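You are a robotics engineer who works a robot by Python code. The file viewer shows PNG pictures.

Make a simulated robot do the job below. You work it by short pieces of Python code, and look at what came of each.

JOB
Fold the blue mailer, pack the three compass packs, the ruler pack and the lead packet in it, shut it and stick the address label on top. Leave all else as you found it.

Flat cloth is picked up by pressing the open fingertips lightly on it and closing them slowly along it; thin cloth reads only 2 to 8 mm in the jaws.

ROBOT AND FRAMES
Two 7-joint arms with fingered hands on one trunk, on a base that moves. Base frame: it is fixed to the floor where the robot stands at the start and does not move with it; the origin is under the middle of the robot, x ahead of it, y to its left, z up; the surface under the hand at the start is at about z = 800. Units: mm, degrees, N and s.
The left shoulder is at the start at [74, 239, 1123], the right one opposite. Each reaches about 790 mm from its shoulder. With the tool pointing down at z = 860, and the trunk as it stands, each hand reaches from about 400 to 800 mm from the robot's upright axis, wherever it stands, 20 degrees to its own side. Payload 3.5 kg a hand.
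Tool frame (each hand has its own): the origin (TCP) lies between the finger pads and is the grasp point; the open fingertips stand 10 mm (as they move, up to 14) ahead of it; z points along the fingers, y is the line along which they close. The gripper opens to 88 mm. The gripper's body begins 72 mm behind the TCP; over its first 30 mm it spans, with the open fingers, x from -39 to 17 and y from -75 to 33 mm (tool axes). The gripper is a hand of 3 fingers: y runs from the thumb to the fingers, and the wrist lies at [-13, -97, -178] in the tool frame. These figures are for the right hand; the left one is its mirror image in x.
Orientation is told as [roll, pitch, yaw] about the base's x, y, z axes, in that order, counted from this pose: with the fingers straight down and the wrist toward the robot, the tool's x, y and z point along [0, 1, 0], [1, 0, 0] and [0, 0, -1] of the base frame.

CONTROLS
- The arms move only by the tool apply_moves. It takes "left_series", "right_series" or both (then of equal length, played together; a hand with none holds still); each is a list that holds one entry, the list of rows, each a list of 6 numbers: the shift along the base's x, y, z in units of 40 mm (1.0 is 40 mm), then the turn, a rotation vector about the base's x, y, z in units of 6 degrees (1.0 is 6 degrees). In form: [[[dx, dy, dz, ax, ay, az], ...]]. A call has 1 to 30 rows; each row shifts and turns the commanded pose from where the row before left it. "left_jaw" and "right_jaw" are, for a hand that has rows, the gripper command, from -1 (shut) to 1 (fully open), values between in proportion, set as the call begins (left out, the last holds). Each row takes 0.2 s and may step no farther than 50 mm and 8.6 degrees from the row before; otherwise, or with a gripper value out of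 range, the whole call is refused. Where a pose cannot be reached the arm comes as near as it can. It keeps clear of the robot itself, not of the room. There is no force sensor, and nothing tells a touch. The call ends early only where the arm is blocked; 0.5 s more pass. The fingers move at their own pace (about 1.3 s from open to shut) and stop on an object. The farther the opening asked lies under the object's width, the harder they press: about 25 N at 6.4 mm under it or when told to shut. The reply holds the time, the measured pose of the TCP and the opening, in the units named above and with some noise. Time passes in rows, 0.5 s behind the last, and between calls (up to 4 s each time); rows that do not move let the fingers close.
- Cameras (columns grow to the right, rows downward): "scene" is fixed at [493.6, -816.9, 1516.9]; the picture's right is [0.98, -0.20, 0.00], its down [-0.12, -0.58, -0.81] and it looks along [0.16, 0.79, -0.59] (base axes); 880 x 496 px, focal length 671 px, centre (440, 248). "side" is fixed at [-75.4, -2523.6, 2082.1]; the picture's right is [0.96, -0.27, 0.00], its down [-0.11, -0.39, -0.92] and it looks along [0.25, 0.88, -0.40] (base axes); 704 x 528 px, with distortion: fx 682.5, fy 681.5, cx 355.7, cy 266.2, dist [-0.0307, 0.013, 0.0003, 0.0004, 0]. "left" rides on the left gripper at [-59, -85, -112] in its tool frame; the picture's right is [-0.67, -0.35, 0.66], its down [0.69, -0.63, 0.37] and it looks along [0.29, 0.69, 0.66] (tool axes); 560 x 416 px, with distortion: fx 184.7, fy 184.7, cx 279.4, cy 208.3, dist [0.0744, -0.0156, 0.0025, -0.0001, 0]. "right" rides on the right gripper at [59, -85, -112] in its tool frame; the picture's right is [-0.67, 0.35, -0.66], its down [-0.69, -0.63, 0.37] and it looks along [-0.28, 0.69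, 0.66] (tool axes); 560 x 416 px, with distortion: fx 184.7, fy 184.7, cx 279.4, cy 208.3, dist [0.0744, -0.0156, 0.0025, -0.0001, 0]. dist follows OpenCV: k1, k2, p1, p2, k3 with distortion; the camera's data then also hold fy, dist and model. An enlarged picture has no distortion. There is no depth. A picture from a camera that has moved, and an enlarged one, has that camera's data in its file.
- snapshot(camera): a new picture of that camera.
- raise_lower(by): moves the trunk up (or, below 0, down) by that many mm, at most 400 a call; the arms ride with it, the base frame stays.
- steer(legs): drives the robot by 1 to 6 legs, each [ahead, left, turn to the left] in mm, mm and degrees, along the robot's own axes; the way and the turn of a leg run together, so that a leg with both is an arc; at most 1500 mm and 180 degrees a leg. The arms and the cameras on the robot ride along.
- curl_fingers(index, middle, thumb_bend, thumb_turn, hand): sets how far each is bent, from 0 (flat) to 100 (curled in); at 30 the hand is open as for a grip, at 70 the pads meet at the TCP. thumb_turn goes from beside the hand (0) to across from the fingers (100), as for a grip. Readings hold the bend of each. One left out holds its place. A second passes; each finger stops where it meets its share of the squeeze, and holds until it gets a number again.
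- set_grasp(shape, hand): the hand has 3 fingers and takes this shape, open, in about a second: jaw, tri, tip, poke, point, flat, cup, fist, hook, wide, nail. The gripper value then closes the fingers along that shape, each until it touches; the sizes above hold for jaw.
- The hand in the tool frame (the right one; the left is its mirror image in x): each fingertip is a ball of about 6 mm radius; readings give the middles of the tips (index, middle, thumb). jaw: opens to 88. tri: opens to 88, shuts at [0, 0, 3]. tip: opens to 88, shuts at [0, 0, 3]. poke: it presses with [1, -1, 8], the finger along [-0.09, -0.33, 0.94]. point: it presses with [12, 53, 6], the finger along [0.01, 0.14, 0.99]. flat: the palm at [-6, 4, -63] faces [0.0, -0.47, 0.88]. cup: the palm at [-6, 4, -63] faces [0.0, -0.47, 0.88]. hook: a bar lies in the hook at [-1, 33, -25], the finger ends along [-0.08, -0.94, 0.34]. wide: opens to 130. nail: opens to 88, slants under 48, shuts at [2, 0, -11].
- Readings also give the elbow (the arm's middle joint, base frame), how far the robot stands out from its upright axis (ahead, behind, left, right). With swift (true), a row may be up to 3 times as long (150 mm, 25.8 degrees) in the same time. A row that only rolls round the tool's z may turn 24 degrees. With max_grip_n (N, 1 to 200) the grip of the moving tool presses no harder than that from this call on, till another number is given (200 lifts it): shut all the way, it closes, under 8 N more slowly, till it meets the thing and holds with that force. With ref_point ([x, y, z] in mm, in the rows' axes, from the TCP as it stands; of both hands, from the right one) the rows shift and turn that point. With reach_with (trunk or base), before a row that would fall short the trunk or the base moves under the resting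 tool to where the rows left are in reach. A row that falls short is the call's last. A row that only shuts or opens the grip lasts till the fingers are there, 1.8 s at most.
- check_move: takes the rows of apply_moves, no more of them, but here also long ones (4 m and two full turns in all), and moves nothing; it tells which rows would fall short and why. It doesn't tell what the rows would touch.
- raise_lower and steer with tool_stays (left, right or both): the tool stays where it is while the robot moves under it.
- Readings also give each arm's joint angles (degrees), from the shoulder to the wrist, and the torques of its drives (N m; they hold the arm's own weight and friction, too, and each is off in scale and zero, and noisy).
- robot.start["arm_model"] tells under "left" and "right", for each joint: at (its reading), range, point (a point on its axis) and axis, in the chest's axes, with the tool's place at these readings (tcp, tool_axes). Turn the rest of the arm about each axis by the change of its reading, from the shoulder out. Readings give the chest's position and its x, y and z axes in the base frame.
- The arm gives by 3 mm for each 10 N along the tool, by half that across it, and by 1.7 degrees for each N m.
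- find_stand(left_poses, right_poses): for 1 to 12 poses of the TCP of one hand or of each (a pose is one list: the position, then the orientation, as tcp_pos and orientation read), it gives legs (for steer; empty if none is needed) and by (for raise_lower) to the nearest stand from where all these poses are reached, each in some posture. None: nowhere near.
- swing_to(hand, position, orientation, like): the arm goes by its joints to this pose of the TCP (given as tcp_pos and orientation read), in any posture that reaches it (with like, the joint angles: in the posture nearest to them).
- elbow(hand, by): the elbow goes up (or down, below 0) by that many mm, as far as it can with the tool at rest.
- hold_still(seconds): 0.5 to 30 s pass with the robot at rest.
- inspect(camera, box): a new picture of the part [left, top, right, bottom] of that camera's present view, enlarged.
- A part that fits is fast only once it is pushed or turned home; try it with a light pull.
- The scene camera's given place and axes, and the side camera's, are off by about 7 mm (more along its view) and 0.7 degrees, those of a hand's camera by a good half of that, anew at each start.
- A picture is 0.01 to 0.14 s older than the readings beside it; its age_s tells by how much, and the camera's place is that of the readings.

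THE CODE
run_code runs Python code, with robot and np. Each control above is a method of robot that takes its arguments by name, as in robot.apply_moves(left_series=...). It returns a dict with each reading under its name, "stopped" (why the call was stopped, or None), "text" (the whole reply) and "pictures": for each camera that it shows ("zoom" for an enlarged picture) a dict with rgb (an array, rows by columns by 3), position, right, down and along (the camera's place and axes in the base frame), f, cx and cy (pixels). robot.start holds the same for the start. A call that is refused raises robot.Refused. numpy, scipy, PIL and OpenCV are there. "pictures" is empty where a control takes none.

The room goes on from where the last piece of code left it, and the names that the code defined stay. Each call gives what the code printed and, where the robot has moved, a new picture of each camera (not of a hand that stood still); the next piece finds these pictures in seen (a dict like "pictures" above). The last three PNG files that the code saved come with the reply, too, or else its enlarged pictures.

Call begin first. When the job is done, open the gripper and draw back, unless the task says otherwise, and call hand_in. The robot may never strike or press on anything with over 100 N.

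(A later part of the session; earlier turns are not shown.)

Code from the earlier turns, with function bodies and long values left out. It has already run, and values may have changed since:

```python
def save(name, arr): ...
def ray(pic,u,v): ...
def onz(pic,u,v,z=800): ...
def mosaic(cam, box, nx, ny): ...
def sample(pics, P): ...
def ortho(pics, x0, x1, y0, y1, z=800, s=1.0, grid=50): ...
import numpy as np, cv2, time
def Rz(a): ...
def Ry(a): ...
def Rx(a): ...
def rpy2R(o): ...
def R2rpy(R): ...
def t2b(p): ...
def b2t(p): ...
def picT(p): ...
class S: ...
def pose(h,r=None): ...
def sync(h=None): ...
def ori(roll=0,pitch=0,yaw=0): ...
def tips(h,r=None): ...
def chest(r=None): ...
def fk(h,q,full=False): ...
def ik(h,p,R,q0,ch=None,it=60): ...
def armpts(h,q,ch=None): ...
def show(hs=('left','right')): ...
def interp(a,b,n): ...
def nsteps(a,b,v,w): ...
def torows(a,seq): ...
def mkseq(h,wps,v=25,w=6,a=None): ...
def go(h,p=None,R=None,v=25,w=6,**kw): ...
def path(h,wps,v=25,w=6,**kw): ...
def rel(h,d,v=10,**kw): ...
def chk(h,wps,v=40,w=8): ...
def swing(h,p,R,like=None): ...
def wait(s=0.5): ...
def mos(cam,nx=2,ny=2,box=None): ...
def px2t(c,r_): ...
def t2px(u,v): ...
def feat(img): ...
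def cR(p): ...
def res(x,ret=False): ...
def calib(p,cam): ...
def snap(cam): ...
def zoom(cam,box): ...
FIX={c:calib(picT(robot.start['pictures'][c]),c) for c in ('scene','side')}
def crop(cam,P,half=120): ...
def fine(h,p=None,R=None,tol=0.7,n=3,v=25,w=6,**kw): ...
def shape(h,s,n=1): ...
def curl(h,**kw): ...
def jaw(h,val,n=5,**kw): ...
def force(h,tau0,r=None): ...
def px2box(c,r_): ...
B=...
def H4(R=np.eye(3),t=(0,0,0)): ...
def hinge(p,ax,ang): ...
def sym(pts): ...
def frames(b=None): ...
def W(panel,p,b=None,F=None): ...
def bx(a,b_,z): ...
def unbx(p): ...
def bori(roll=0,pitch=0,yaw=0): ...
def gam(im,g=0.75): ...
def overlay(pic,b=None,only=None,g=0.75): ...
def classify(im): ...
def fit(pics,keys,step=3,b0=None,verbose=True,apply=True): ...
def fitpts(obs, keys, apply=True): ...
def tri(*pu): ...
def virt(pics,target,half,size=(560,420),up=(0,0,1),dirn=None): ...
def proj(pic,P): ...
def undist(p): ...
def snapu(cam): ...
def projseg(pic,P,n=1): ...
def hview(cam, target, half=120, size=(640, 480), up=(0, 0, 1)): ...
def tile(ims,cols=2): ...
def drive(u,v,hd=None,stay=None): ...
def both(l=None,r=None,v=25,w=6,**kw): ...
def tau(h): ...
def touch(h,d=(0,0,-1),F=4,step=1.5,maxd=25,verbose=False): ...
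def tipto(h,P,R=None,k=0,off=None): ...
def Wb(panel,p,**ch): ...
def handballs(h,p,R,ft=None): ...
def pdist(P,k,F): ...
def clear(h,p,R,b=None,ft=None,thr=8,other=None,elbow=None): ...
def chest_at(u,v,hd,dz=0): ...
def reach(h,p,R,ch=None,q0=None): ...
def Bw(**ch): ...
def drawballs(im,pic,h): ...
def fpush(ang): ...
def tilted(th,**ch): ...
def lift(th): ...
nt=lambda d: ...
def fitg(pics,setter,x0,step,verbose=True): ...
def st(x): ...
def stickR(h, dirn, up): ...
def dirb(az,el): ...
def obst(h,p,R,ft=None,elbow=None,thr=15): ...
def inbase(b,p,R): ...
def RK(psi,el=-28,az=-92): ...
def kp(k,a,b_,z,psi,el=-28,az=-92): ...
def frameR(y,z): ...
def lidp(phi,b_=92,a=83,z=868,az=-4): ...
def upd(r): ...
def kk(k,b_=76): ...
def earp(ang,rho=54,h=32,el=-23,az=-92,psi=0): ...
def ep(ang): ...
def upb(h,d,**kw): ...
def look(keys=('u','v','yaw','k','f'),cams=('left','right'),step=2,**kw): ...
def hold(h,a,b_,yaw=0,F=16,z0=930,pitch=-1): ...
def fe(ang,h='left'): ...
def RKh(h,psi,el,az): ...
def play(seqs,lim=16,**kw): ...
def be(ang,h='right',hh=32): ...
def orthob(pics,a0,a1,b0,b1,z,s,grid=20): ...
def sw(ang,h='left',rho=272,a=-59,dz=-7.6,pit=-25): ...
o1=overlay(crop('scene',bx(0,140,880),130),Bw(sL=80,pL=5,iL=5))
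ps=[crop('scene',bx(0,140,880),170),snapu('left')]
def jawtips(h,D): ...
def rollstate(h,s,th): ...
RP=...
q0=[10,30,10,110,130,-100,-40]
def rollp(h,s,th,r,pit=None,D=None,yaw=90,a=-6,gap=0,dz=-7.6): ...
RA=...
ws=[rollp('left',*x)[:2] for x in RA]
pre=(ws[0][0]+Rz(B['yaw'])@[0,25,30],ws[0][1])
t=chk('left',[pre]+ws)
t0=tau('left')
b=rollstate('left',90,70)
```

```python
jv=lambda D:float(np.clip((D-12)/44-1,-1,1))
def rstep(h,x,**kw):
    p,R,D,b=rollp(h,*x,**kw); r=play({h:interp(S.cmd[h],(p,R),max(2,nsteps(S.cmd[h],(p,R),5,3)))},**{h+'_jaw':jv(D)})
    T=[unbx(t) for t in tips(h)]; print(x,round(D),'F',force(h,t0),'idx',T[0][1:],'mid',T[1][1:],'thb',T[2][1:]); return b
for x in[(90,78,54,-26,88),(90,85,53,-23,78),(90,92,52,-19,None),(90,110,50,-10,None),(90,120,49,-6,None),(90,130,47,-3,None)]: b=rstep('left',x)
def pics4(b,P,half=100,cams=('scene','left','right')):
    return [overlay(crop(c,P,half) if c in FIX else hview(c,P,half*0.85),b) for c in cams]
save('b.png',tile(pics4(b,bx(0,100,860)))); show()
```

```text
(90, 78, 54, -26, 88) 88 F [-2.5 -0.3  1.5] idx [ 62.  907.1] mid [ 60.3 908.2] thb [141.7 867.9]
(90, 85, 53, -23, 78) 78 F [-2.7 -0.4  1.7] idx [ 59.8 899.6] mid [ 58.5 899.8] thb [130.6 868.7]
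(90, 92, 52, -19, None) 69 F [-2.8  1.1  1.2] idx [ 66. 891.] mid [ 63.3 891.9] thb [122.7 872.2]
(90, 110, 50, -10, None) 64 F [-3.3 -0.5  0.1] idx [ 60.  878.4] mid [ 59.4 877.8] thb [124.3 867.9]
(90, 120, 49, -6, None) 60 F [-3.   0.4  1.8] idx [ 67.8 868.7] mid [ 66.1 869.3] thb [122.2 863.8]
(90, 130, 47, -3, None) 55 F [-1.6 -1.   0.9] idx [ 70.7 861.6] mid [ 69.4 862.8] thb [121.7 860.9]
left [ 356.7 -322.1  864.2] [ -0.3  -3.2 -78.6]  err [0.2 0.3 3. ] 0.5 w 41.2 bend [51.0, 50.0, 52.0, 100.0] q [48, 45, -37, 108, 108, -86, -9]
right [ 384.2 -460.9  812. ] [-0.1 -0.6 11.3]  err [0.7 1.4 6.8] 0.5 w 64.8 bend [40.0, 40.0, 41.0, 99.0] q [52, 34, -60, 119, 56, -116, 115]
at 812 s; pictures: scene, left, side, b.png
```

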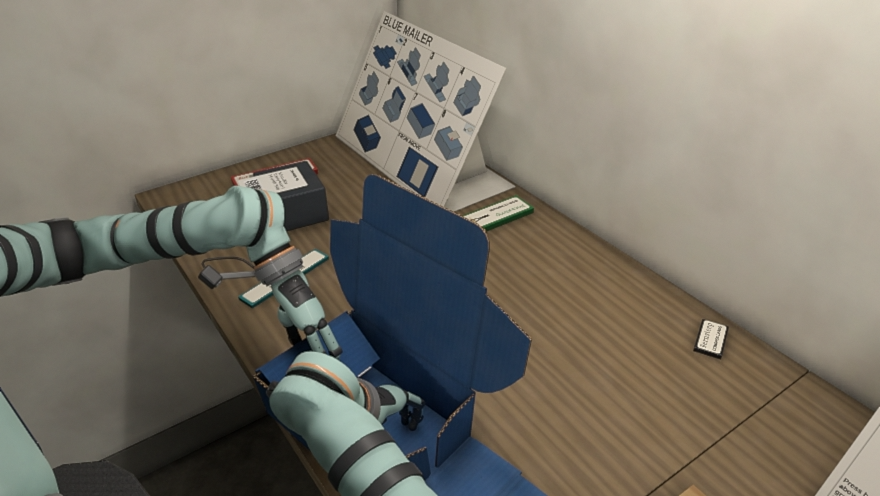

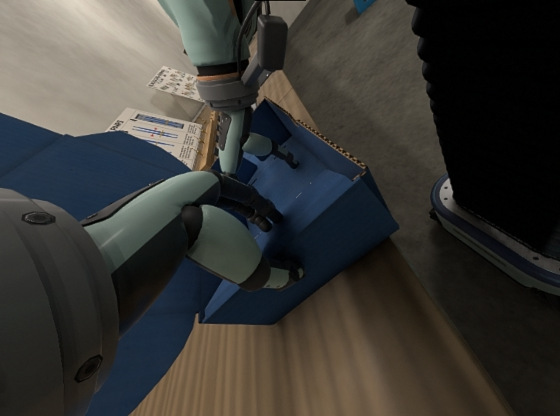

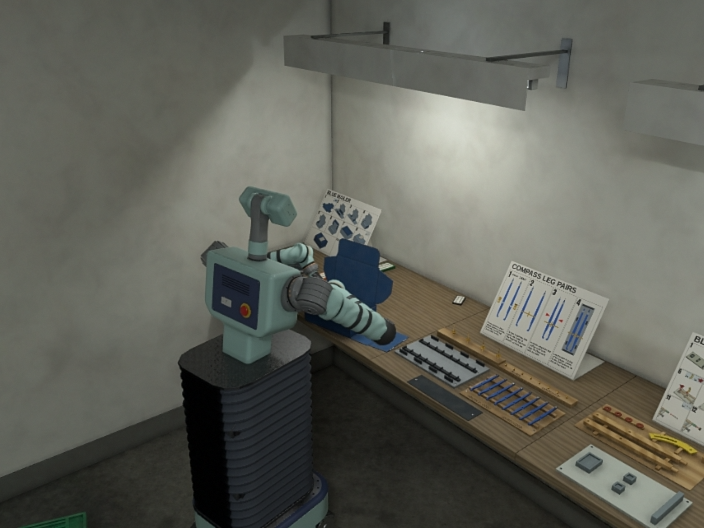

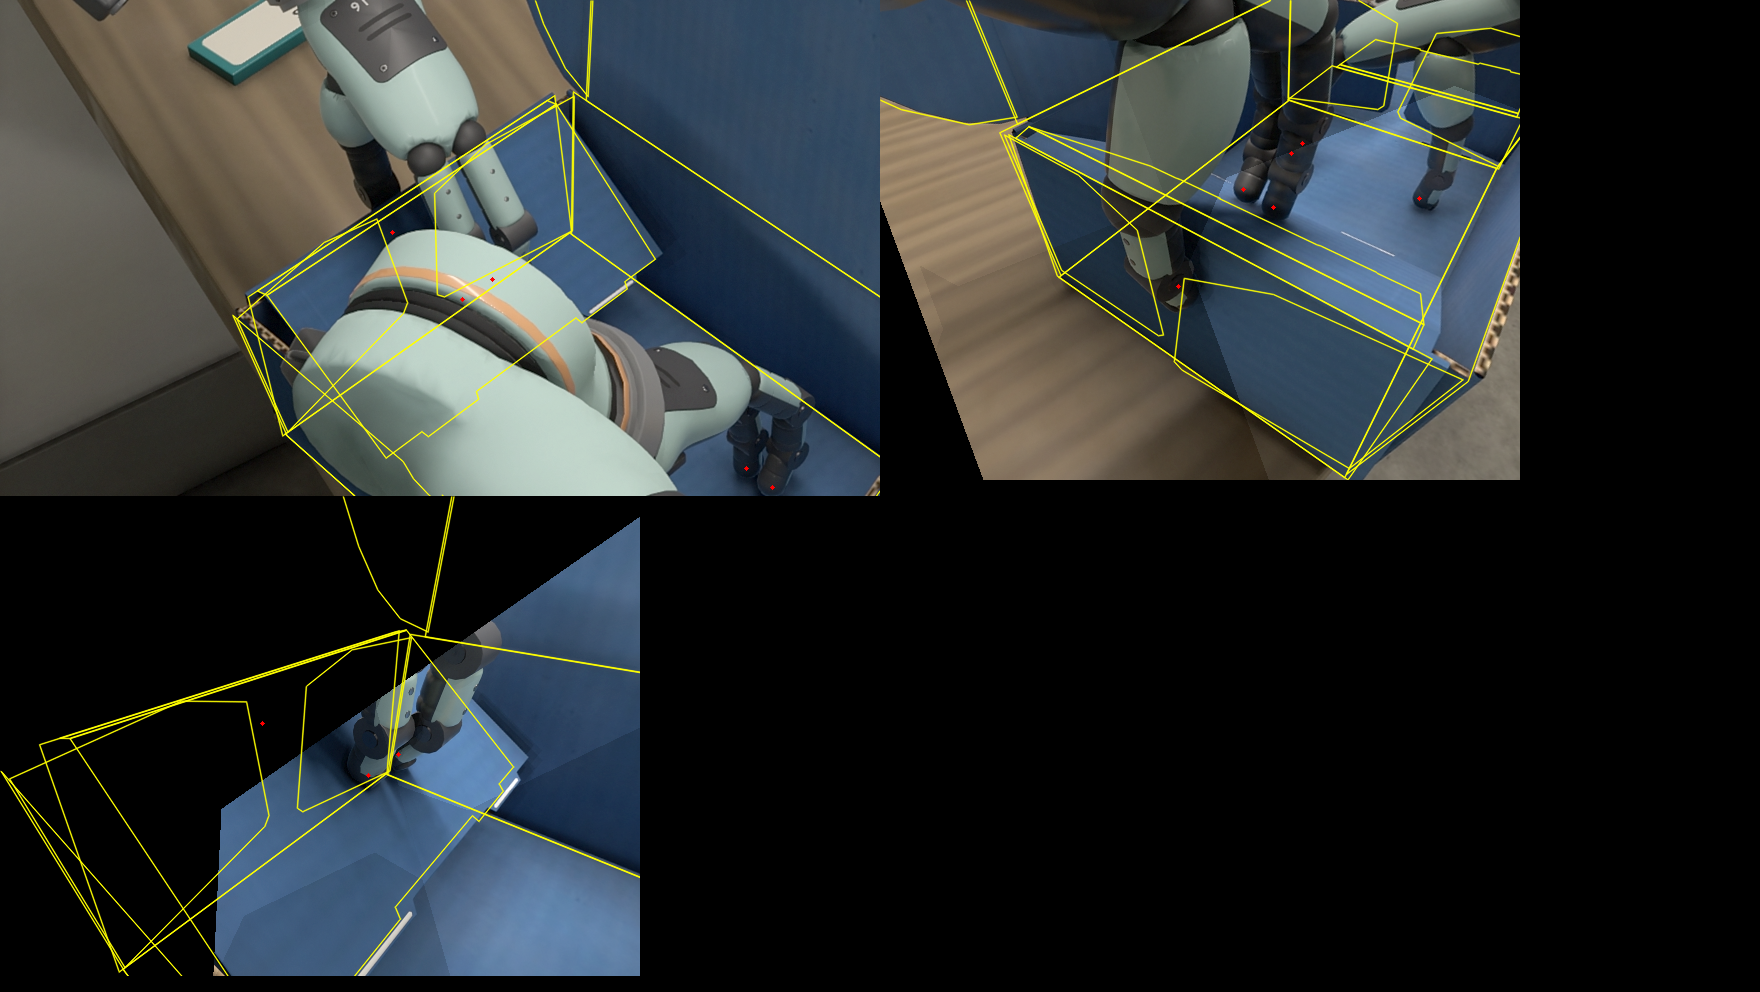

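```python
for x in[(90,140,46,-1,None),(90,150,44,0,None),(90,158,43,0,None),(90,166,42,0,None)]: b=rstep('left',x)
v1=hview('right',bx(0,105,810),55,size=(880,600))
for x in[(90,173,42,0,None),(90,180,42,0,None)]: b=rstep('left',x)
v2=hview('right',bx(0,105,810),55,size=(880,600))
save('a.png',tile([gam(v1['rgb']),gam(v2['rgb'])]))
save('b.png',tile(pics4(b,bx(0,100,860),cams=('scene','left')))); show()
```

```text
(90, 140, 46, -1, None) 50 F [-3.4 -0.5  1.8] idx [ 76.3 858. ] mid [ 73.3 857.7] thb [122.6 858.1]
(90, 150, 44, 0, None) 43 F [-4.2  3.3  2. ] idx [ 85.8 852.1] mid [ 85.4 853.5] thb [122.2 854.4]
(90, 158, 43, 0, None) 37 F [-3.1 -0.7  1.1] idx [ 89.5 850.6] mid [ 87.5 850.7] thb [122.8 851.6]
(90, 166, 42, 0, None) 32 F [-2.5  2.1  2.1] idx [ 96.8 849.3] mid [ 95.2 848.8] thb [123.2 850.3]
(90, 173, 42, 0, None) 27 F [-3.  -1.6  7.7] idx [ 95.8 847.6] mid [ 95.6 848. ] thb [121.3 850.2]
(90, 180, 42, 0, None) 22 F [ 1.1 -6.5 10.5] idx [ 96.6 847.3] mid [ 96.5 847.9] thb [122.  848.3]
left [ 355.3 -308.3  850.4] [  0.1  -0.6 -78.9]  err [ 2.  -1.9  7.3] 0.6 w 16.4 bend [63.0, 63.0, 63.0, 100.0] q [48, 46, -38, 107, 108, -86, -10]
right [ 384.8 -461.7  811.9] [ 0.  -0.6 11.3]  err [1.3 0.6 6.7] 0.4 w 64.4 bend [40.0, 40.0, 41.0, 99.0] q [52, 34, -60, 119, 56, -115, 115]
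at 818 s; pictures: scene, left, side, a.png, b.png
```

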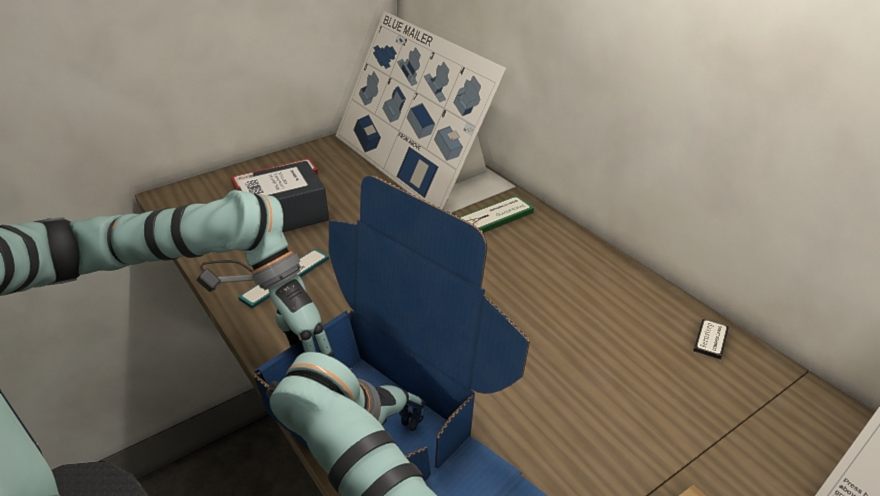

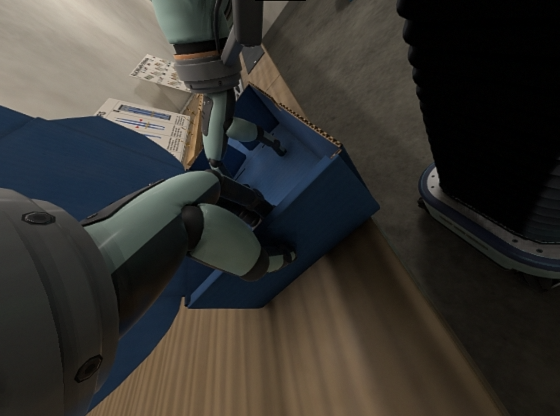

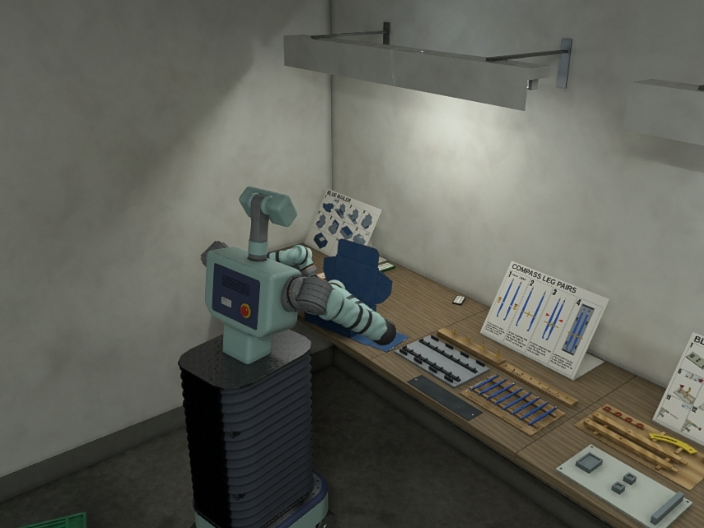

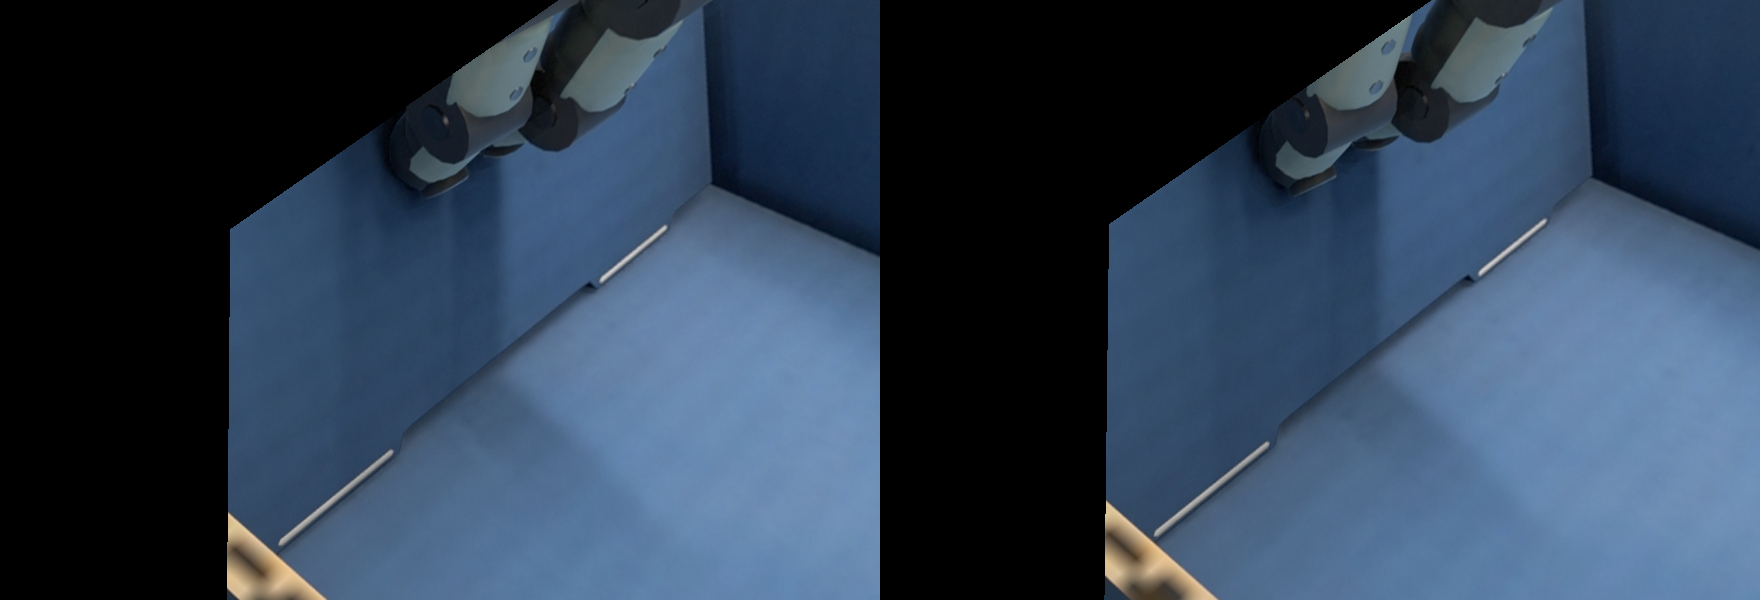

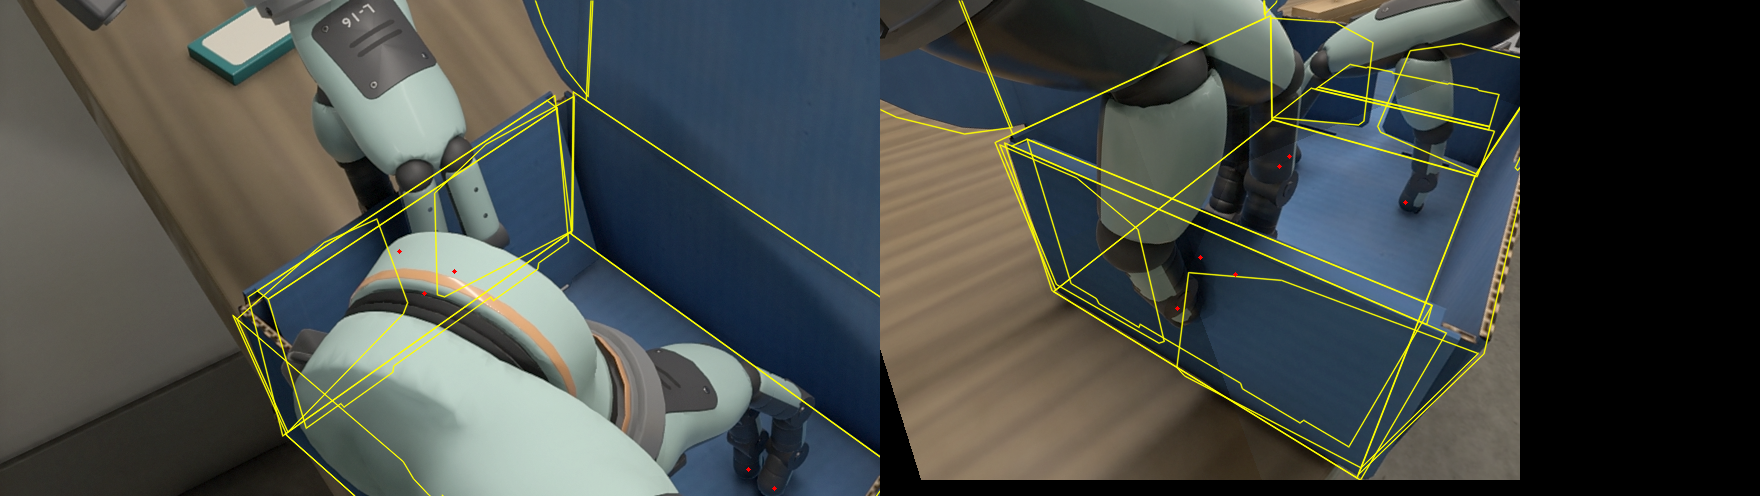

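```python
def tabb(v,uv,z=804.5): return unbx(onz(v,*uv,z))
print('before',tabb(v1,(335,497)),tabb(v1,(633,254)),'now',tabb(v2,(1212-880,489)),tabb(v2,(1512-880,248)))
ims=[]
for i in range(4):
    rel('left',[0,0,3]); T=[unbx(t) for t in tips('left')]; print('F',force('left',t0),'idx',T[0][1:],'mid',T[1][1:],'thb',T[2][1:],S.r['left_grip_width'])
    if i in(1,3): ims.append(gam(hview('right',bx(0,105,810),55,size=(880,600))['rgb']))
save('a.png',tile(ims))
```

```text
before [-40.8  90.  804.5] [ 41.6  89.7 804.5] now [-40.   91.3 804.5] [ 43.1  91.2 804.5]
F [ 1.5 -6.6  7.3] idx [ 97.  847.6] mid [ 95.6 848.7] thb [122.4 849.4] 16.1
F [ 2.6 -5.4  1.1] idx [ 97.  849.3] mid [ 97.1 851.6] thb [122.4 851.1] 15.7
F [-0.3 -5.1 -3.8] idx [ 97.6 848.9] mid [ 97.7 851.2] thb [122.4 849.5] 14.8
F [-1.8 -5.3 -9.5] idx [100.7 851.5] mid [ 99.1 853.5] thb [123.1 853.4] 14.3
at 820 s; pictures: scene, left, side, a.png
```

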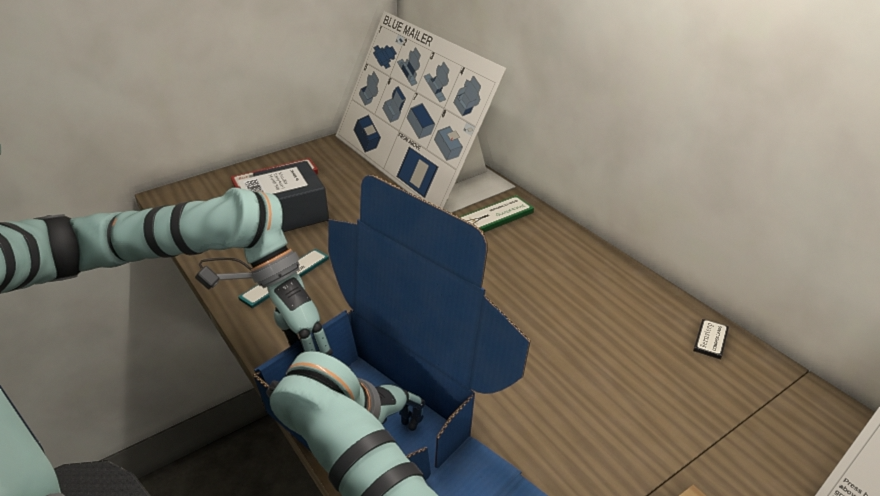

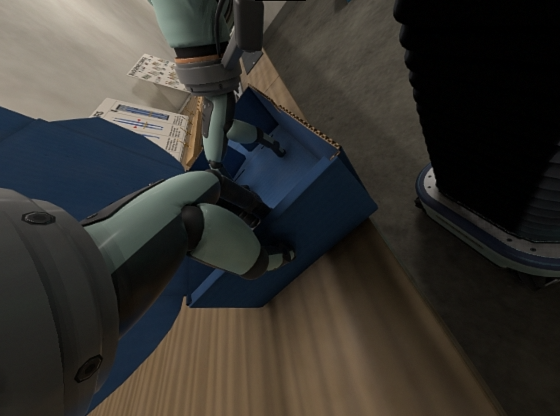

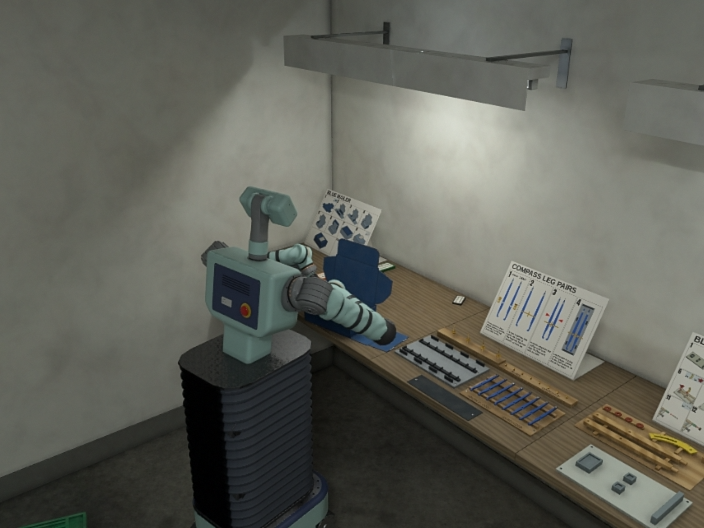

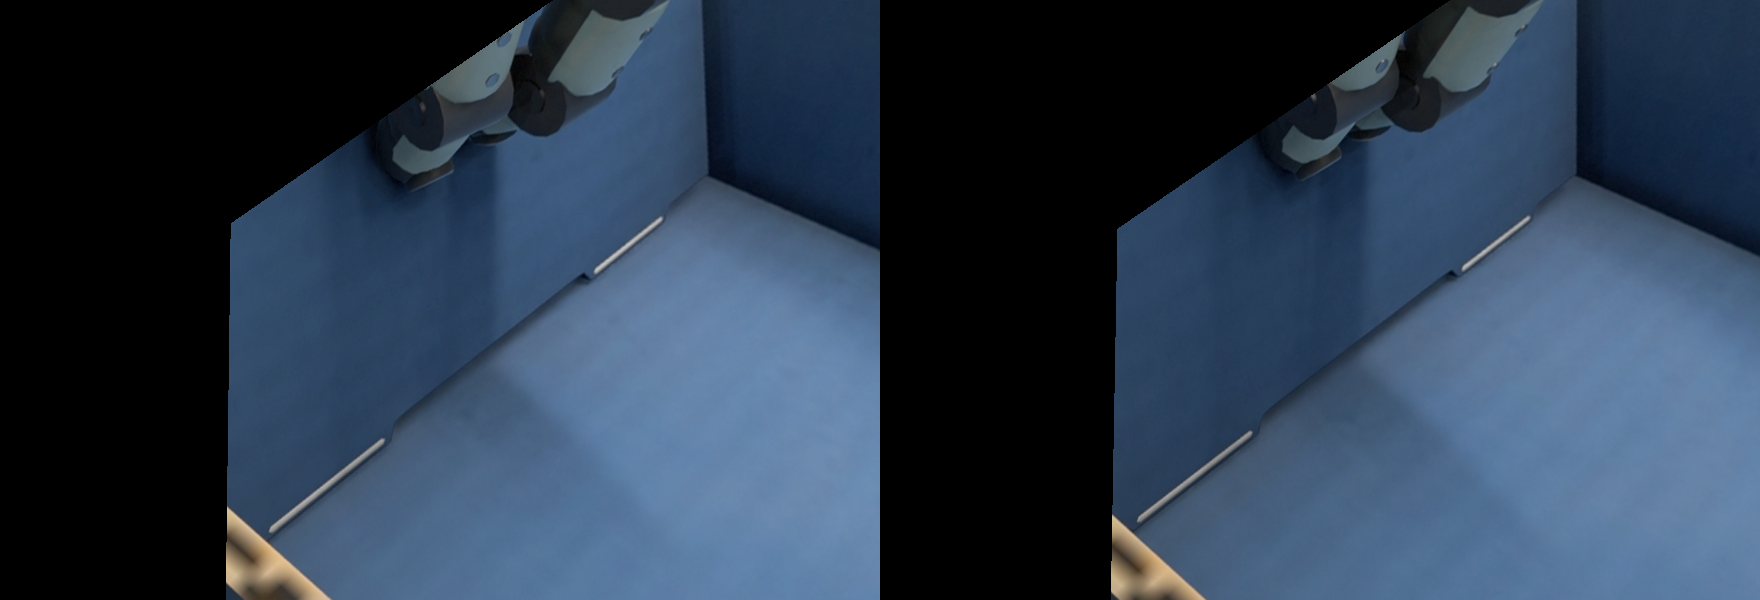

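```python
print(B)
show()
print(tips('left')); print([unbx(t) for t in tips('left')])
print(force('left',t0))
```

```text
{'u': 382.8, 'v': -415.9, 'yaw': 11.1, 'z': 801.6, 'pitch': 0, 'roll': 0, 'f': 83, 'k': 82.5, 'lid': -2.0, 'tuck': 0, 'dL': -7.9, 'dR': 0, 'eFL': 82, 'eFR': 85, 'eBL': 87, 'eBR': 84, 'sL': 44.4, 'sR': 0, 'pL': 0, 'pR': 0, 'iL': 7.6, 'iR': 0}
left [ 352.9 -306.3  854.4] [  0.   -0.1 -79. ]  err [-0.4  0.  -0.7] 0.1 w 14.3 bend [63.0, 64.0, 65.0, 100.0] q [48, 47, -38, 108, 108, -87, -10]
right [ 385.3 -462.8  812.1] [ 0.2 -0.7 11.4]  err [ 1.8 -0.5  6.9] 0.5 w 64.8 bend [40.0, 41.0, 41.0, 99.0] q [52, 34, -60, 119, 56, -116, 115]
[[ 351.6 -319.4  851.5]
 [ 364.2 -318.6  853.5]
 [ 350.8 -296.8  853.4]]
[array([-12.1, 100.7, 851.5]), array([  0.4,  99.1, 853.5]), array([ -8.5, 123.1, 853.4])]
[-1.8 -5.3 -9.5]
at 820 s; pictures: none, as the robot has not moved
```

```python
B.update(sL=90,pL=90,iL=80)
v1=hview('right',bx(0,105,810),55,size=(880,600))
print(type(v1))
v2=hview('left',bx(0,105,830),90,size=(880,600))
sc=snap('scene')
def im(v): 
    return v['rgb'] if isinstance(v,dict) else v
save('a.png',gam(im(v1))); save('b.png',gam(im(v2))); save('c.png',im(sc))
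```

```text
<class 'dict'>
at 820 s; pictures: a.png, b.png, c.png
```

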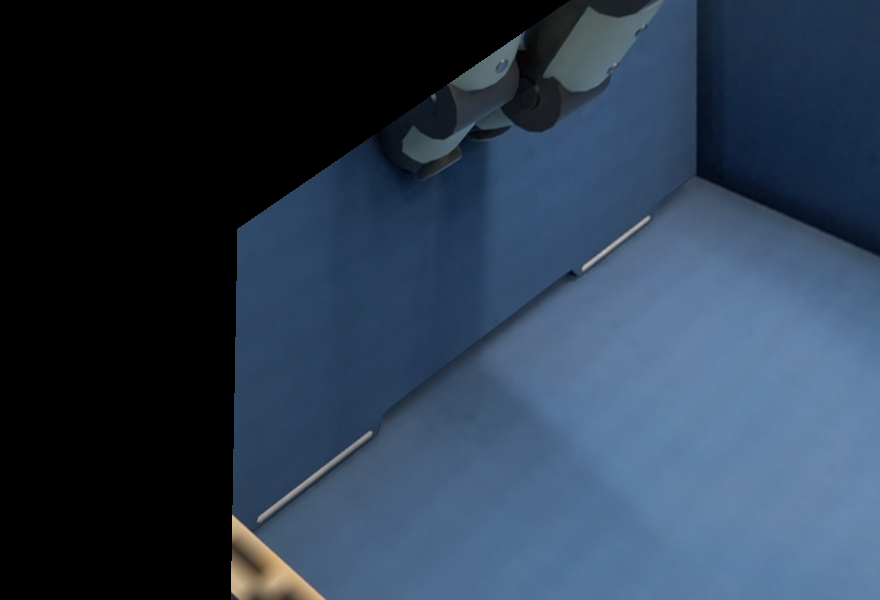

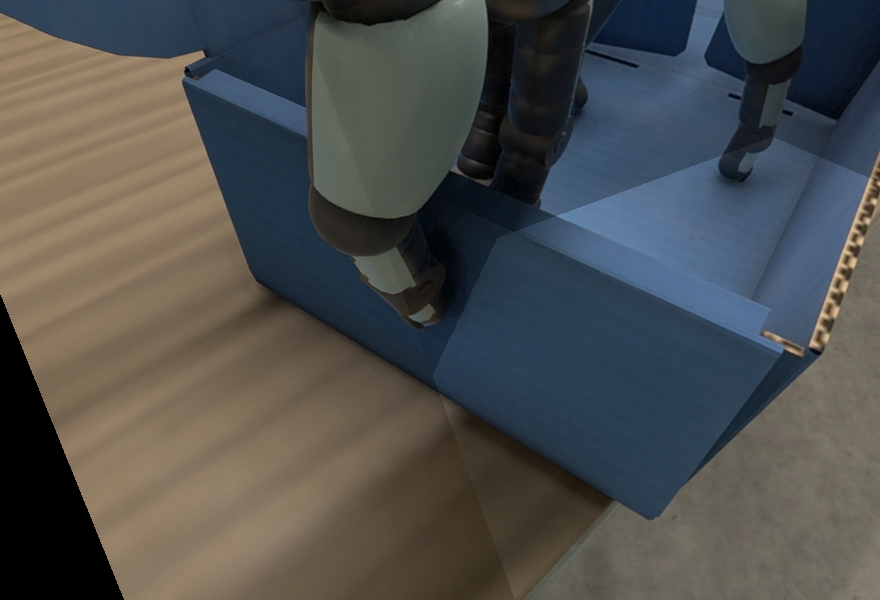

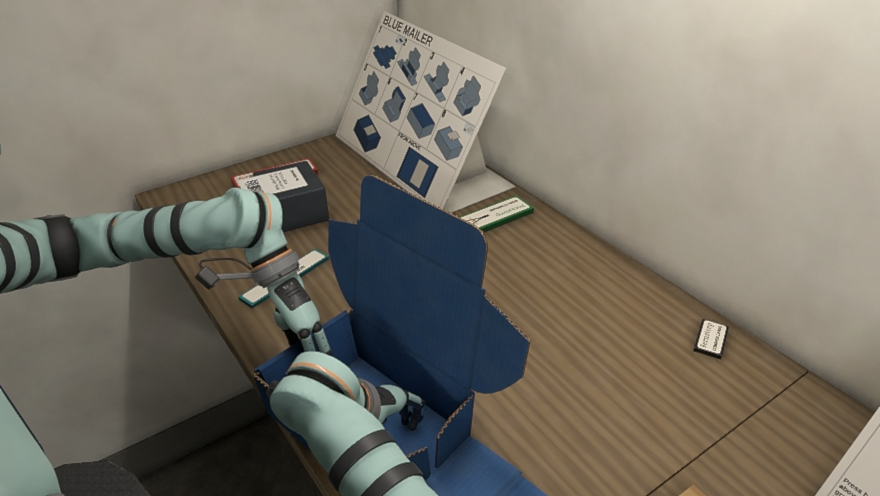

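```python
jaw('left',-1,6)
show(); print([unbx(t) for t in tips('left')]); print(force('left',t0))
v1=hview('right',bx(0,105,810),55,size=(880,600))
save('a.png',gam(im(v1)))
```

```text
left [ 354.2 -306.5  856. ] [ -0.1  -0.2 -78.9]  err [ 0.8 -0.1  0.9] 0.2 w 9.5 bend [70.0, 70.0, 67.0, 100.0] q [48, 47, -38, 108, 108, -87, -9]
right [ 385.2 -462.5  812. ] [ 0.2 -0.7 11.4]  err [ 1.7 -0.2  6.8] 0.5 w 65.2 bend [40.0, 41.0, 40.0, 99.0] q [52, 34, -60, 119, 56, -116, 115]
[array([-16.7, 105.2, 854. ]), array([  1.2, 104.4, 856. ]), array([ -7.8, 120.4, 854.1])]
[-1.  -1.6 -9.8]
at 821 s; pictures: scene, left, side, a.png
```

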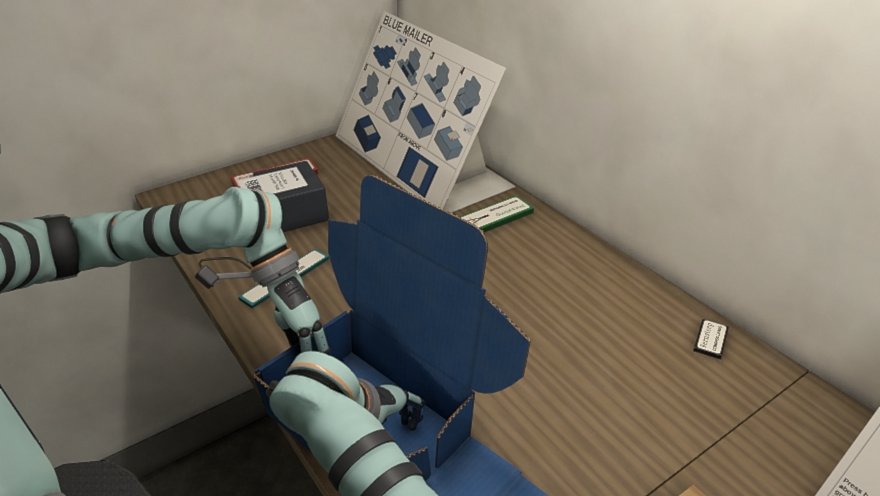

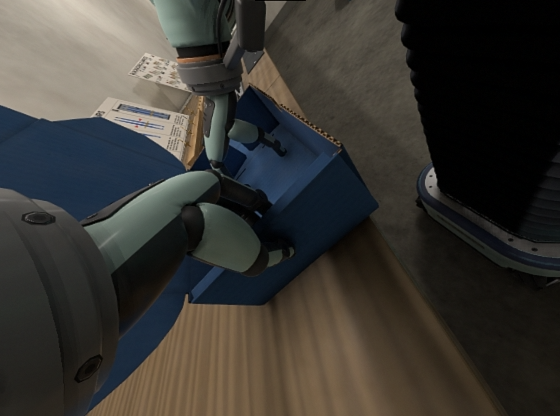

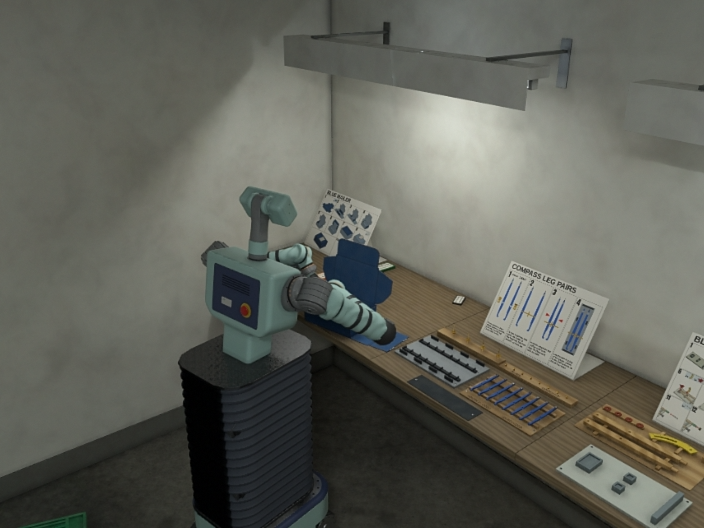

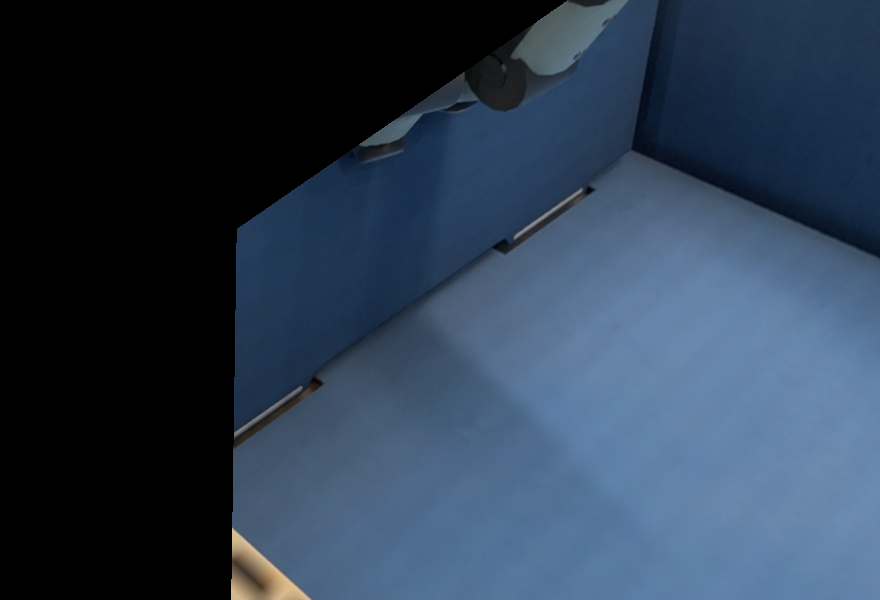

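```python
rel('left',[0,0,-7]); print(force('left',t0))
rel('left',[0,0,-4]); print(force('left',t0))
v0=hview('right',bx(0,105,810),55,size=(880,600))
rel('left',[0,0,3])
for D in [22,28,34,44]:
    jaw('left',jv(D),3); print(D,force('left',t0), [unbx(t).round(0) for t in tips('left')])
wait(1)
v1=hview('right',bx(0,105,810),55,size=(880,600))
save('a.png',gam(im(v0)));save('b.png',gam(im(v1)))
```

```text
[-4.1  0.8  2.9]
[-8.8  3.4 12. ]
22 [-3.7 -0.6 -2.5] [array([-11., 103., 845.]), array([  4., 101., 846.]), array([ -6., 122., 846.])]
28 [-3.1 -1.4 -2.5] [array([-13., 101., 846.]), array([  4.,  99., 847.]), array([ -5., 124., 847.])]
34 [-2.8 -1.1 -2.1] [array([-11.,  96., 845.]), array([  3.,  95., 845.]), array([ -5., 129., 846.])]
44 [-3.  -1.7 -3.3] [array([-12.,  91., 846.]), array([  3.,  90., 844.]), array([ -5., 134., 845.])]
at 829 s; pictures: scene, left, side, a.png, b.png
```

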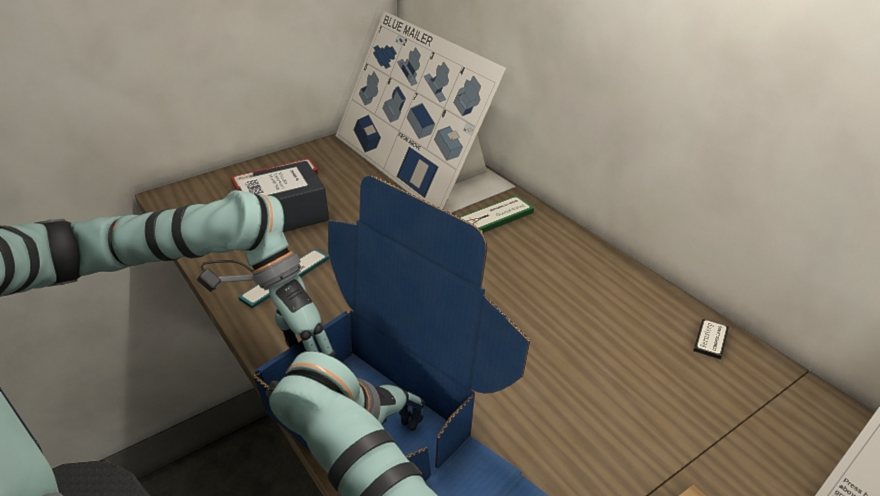

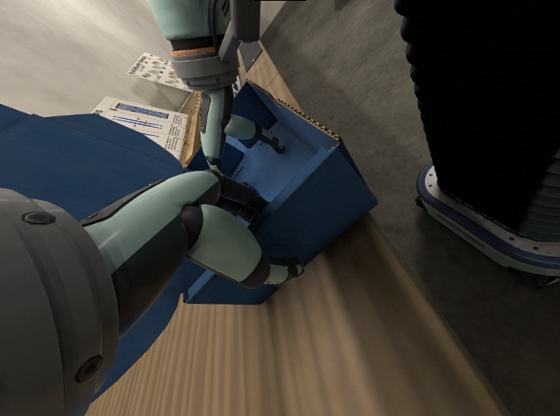

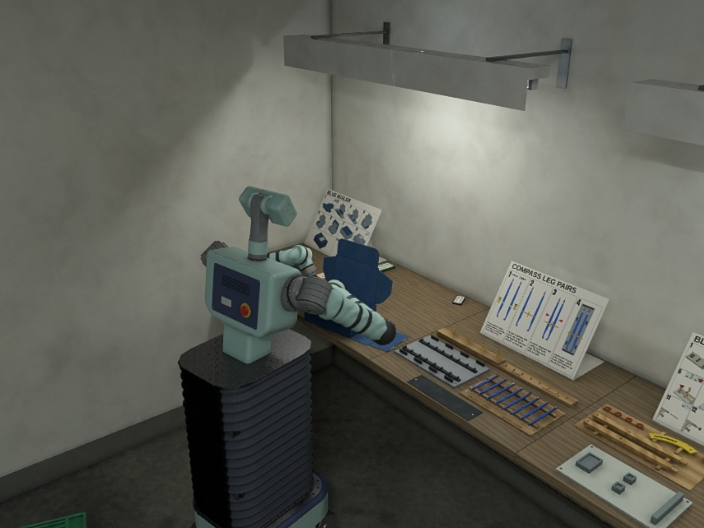

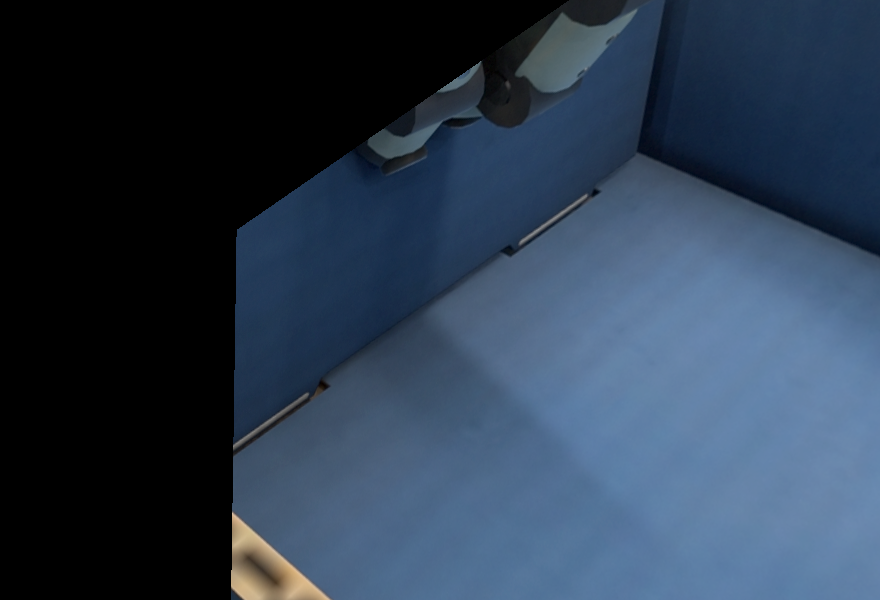

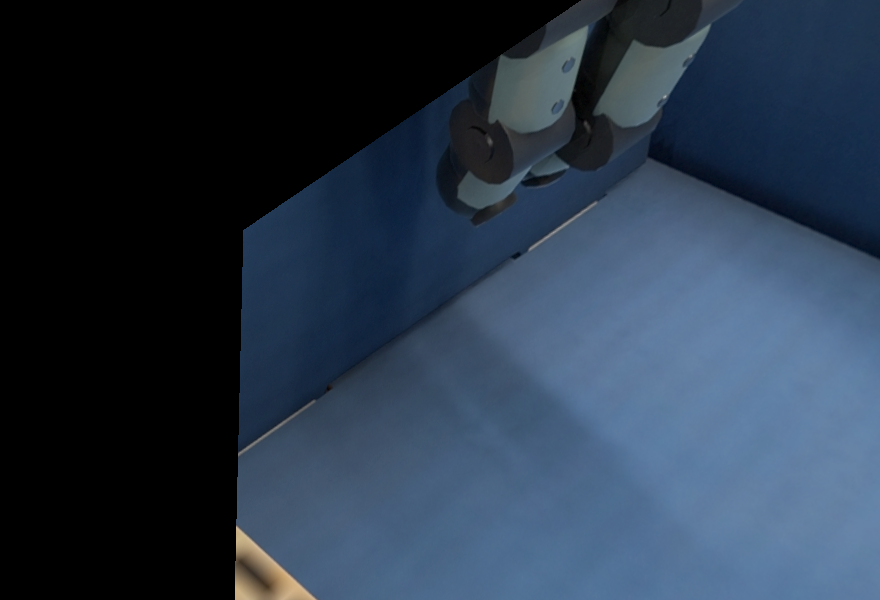

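```python
B.update(sL=90,pL=90,iL=90)
print(RA)
from scipy.spatial.transform import Rotation as Rot
for ang in [0,30,60,85]:
    for h in ['left','right']:
        o=sw(ang,h)
        print(ang,h,unbx(o[0]).round(1),(Rz(-B['yaw'])@o[1]).round(2).tolist())
```

```text
[(35, 8, 67, -50, 99, 75), (45, 8, 67, -50, 99, 77), (52, 18, 67, -50, 99, 80), (60, 23, 66, -50, 99, 83), (70, 25, 64, -50, 99, 87), (80, 28, 61, -50, 99, 90), (90, 30, 58, -48, 99, 90), (90, 50, 55, -40, 99, 90), (90, 70, 54, -30, 99, 90)]
0 left [-59.3 110.1 828.5] [[1.0, 0.0, 0.0], [0.0, -0.91, -0.42], [0.0, 0.42, -0.91]]
0 right [ -60.5 -234.6  813.4] [[-1.0, 0.0, 0.0], [0.0, 0.91, 0.42], [0.0, 0.42, -0.91]]
30 left [-59.3 101.3 832.6] [[1.0, 0.0, 0.0], [0.0, -0.91, -0.42], [0.0, 0.42, -0.91]]
30 right [ -60.5 -217.6  892.2] [[-1.0, 0.0, 0.0], [0.0, 0.91, 0.42], [0.0, 0.42, -0.91]]
60 left [-59.3  91.6 831.9] [[1.0, 0.0, 0.0], [0.0, -0.91, -0.42], [0.0, 0.42, -0.91]]
60 right [ -60.5 -163.4  951.9] [[-1.0, 0.0, 0.0], [0.0, 0.91, 0.42], [0.0, 0.42, -0.91]]
85 left [-59.3  84.7 827.6] [[1.0, 0.0, 0.0], [0.0, -0.91, -0.42], [0.0, 0.42, -0.91]]
85 right [ -60.5 -100.2  975.3] [[-1.0, 0.0, 0.0], [0.0, 0.91, 0.42], [0.0, 0.42, -0.91]]
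at 829 s; pictures: none, as the robot has not moved
```

```python
upb('right',[0,0,25],v=8); upb('right',[0,0,110],v=25)
show()
def boxmove(h,u,v,yaw,dz=0):
    p,R=S.cmd[h]; q=unbx(p); dy=yaw-B['yaw']
    return Rz(yaw)@q+np.array([u,v,dz]),Rz(dy)@R
tg=boxmove('left',383,-330,-13)
print(chk('left',[tg])[:600]); print(reach('left',*tg))
ps=look(('u','v','yaw','k','f'))
save('a.png',tile([overlay(p) for p in ps]))
```

```text
left [ 355.8 -305.5  848.5] [ -0.1  -0.2 -79.1]  err [2.4 0.8 1.4] 0.3 w 31.3 bend [56.0, 56.0, 56.0, 100.0] q [47, 46, -37, 107, 107, -87, -10]
right [ 383.  -462.2  940.8] [ 0.1 -1.2 11.3]  err [-0.5  0.1  0.6] 0.3 w 67.2 bend [39.0, 39.0, 39.0, 99.0] q [66, 36, -50, 127, 90, -141, 133]
every row is in reach
left fingertips at the last pose, as now bent (base frame): [[454.0, -58.0, 846.0], [468.0, -55.0, 845.0], [451.0, -13.0, 846.0]]
([57, 46, -38, 79, 133, -109, -44], 0.0, array([ 161.6,  -40.3, 1006.4]))
fit {'u': 382.7, 'v': -417.1, 'yaw': 11.2, 'k': 84.7, 'f': 85.1} 11700
at 831 s; pictures: scene, right, side, a.png
```

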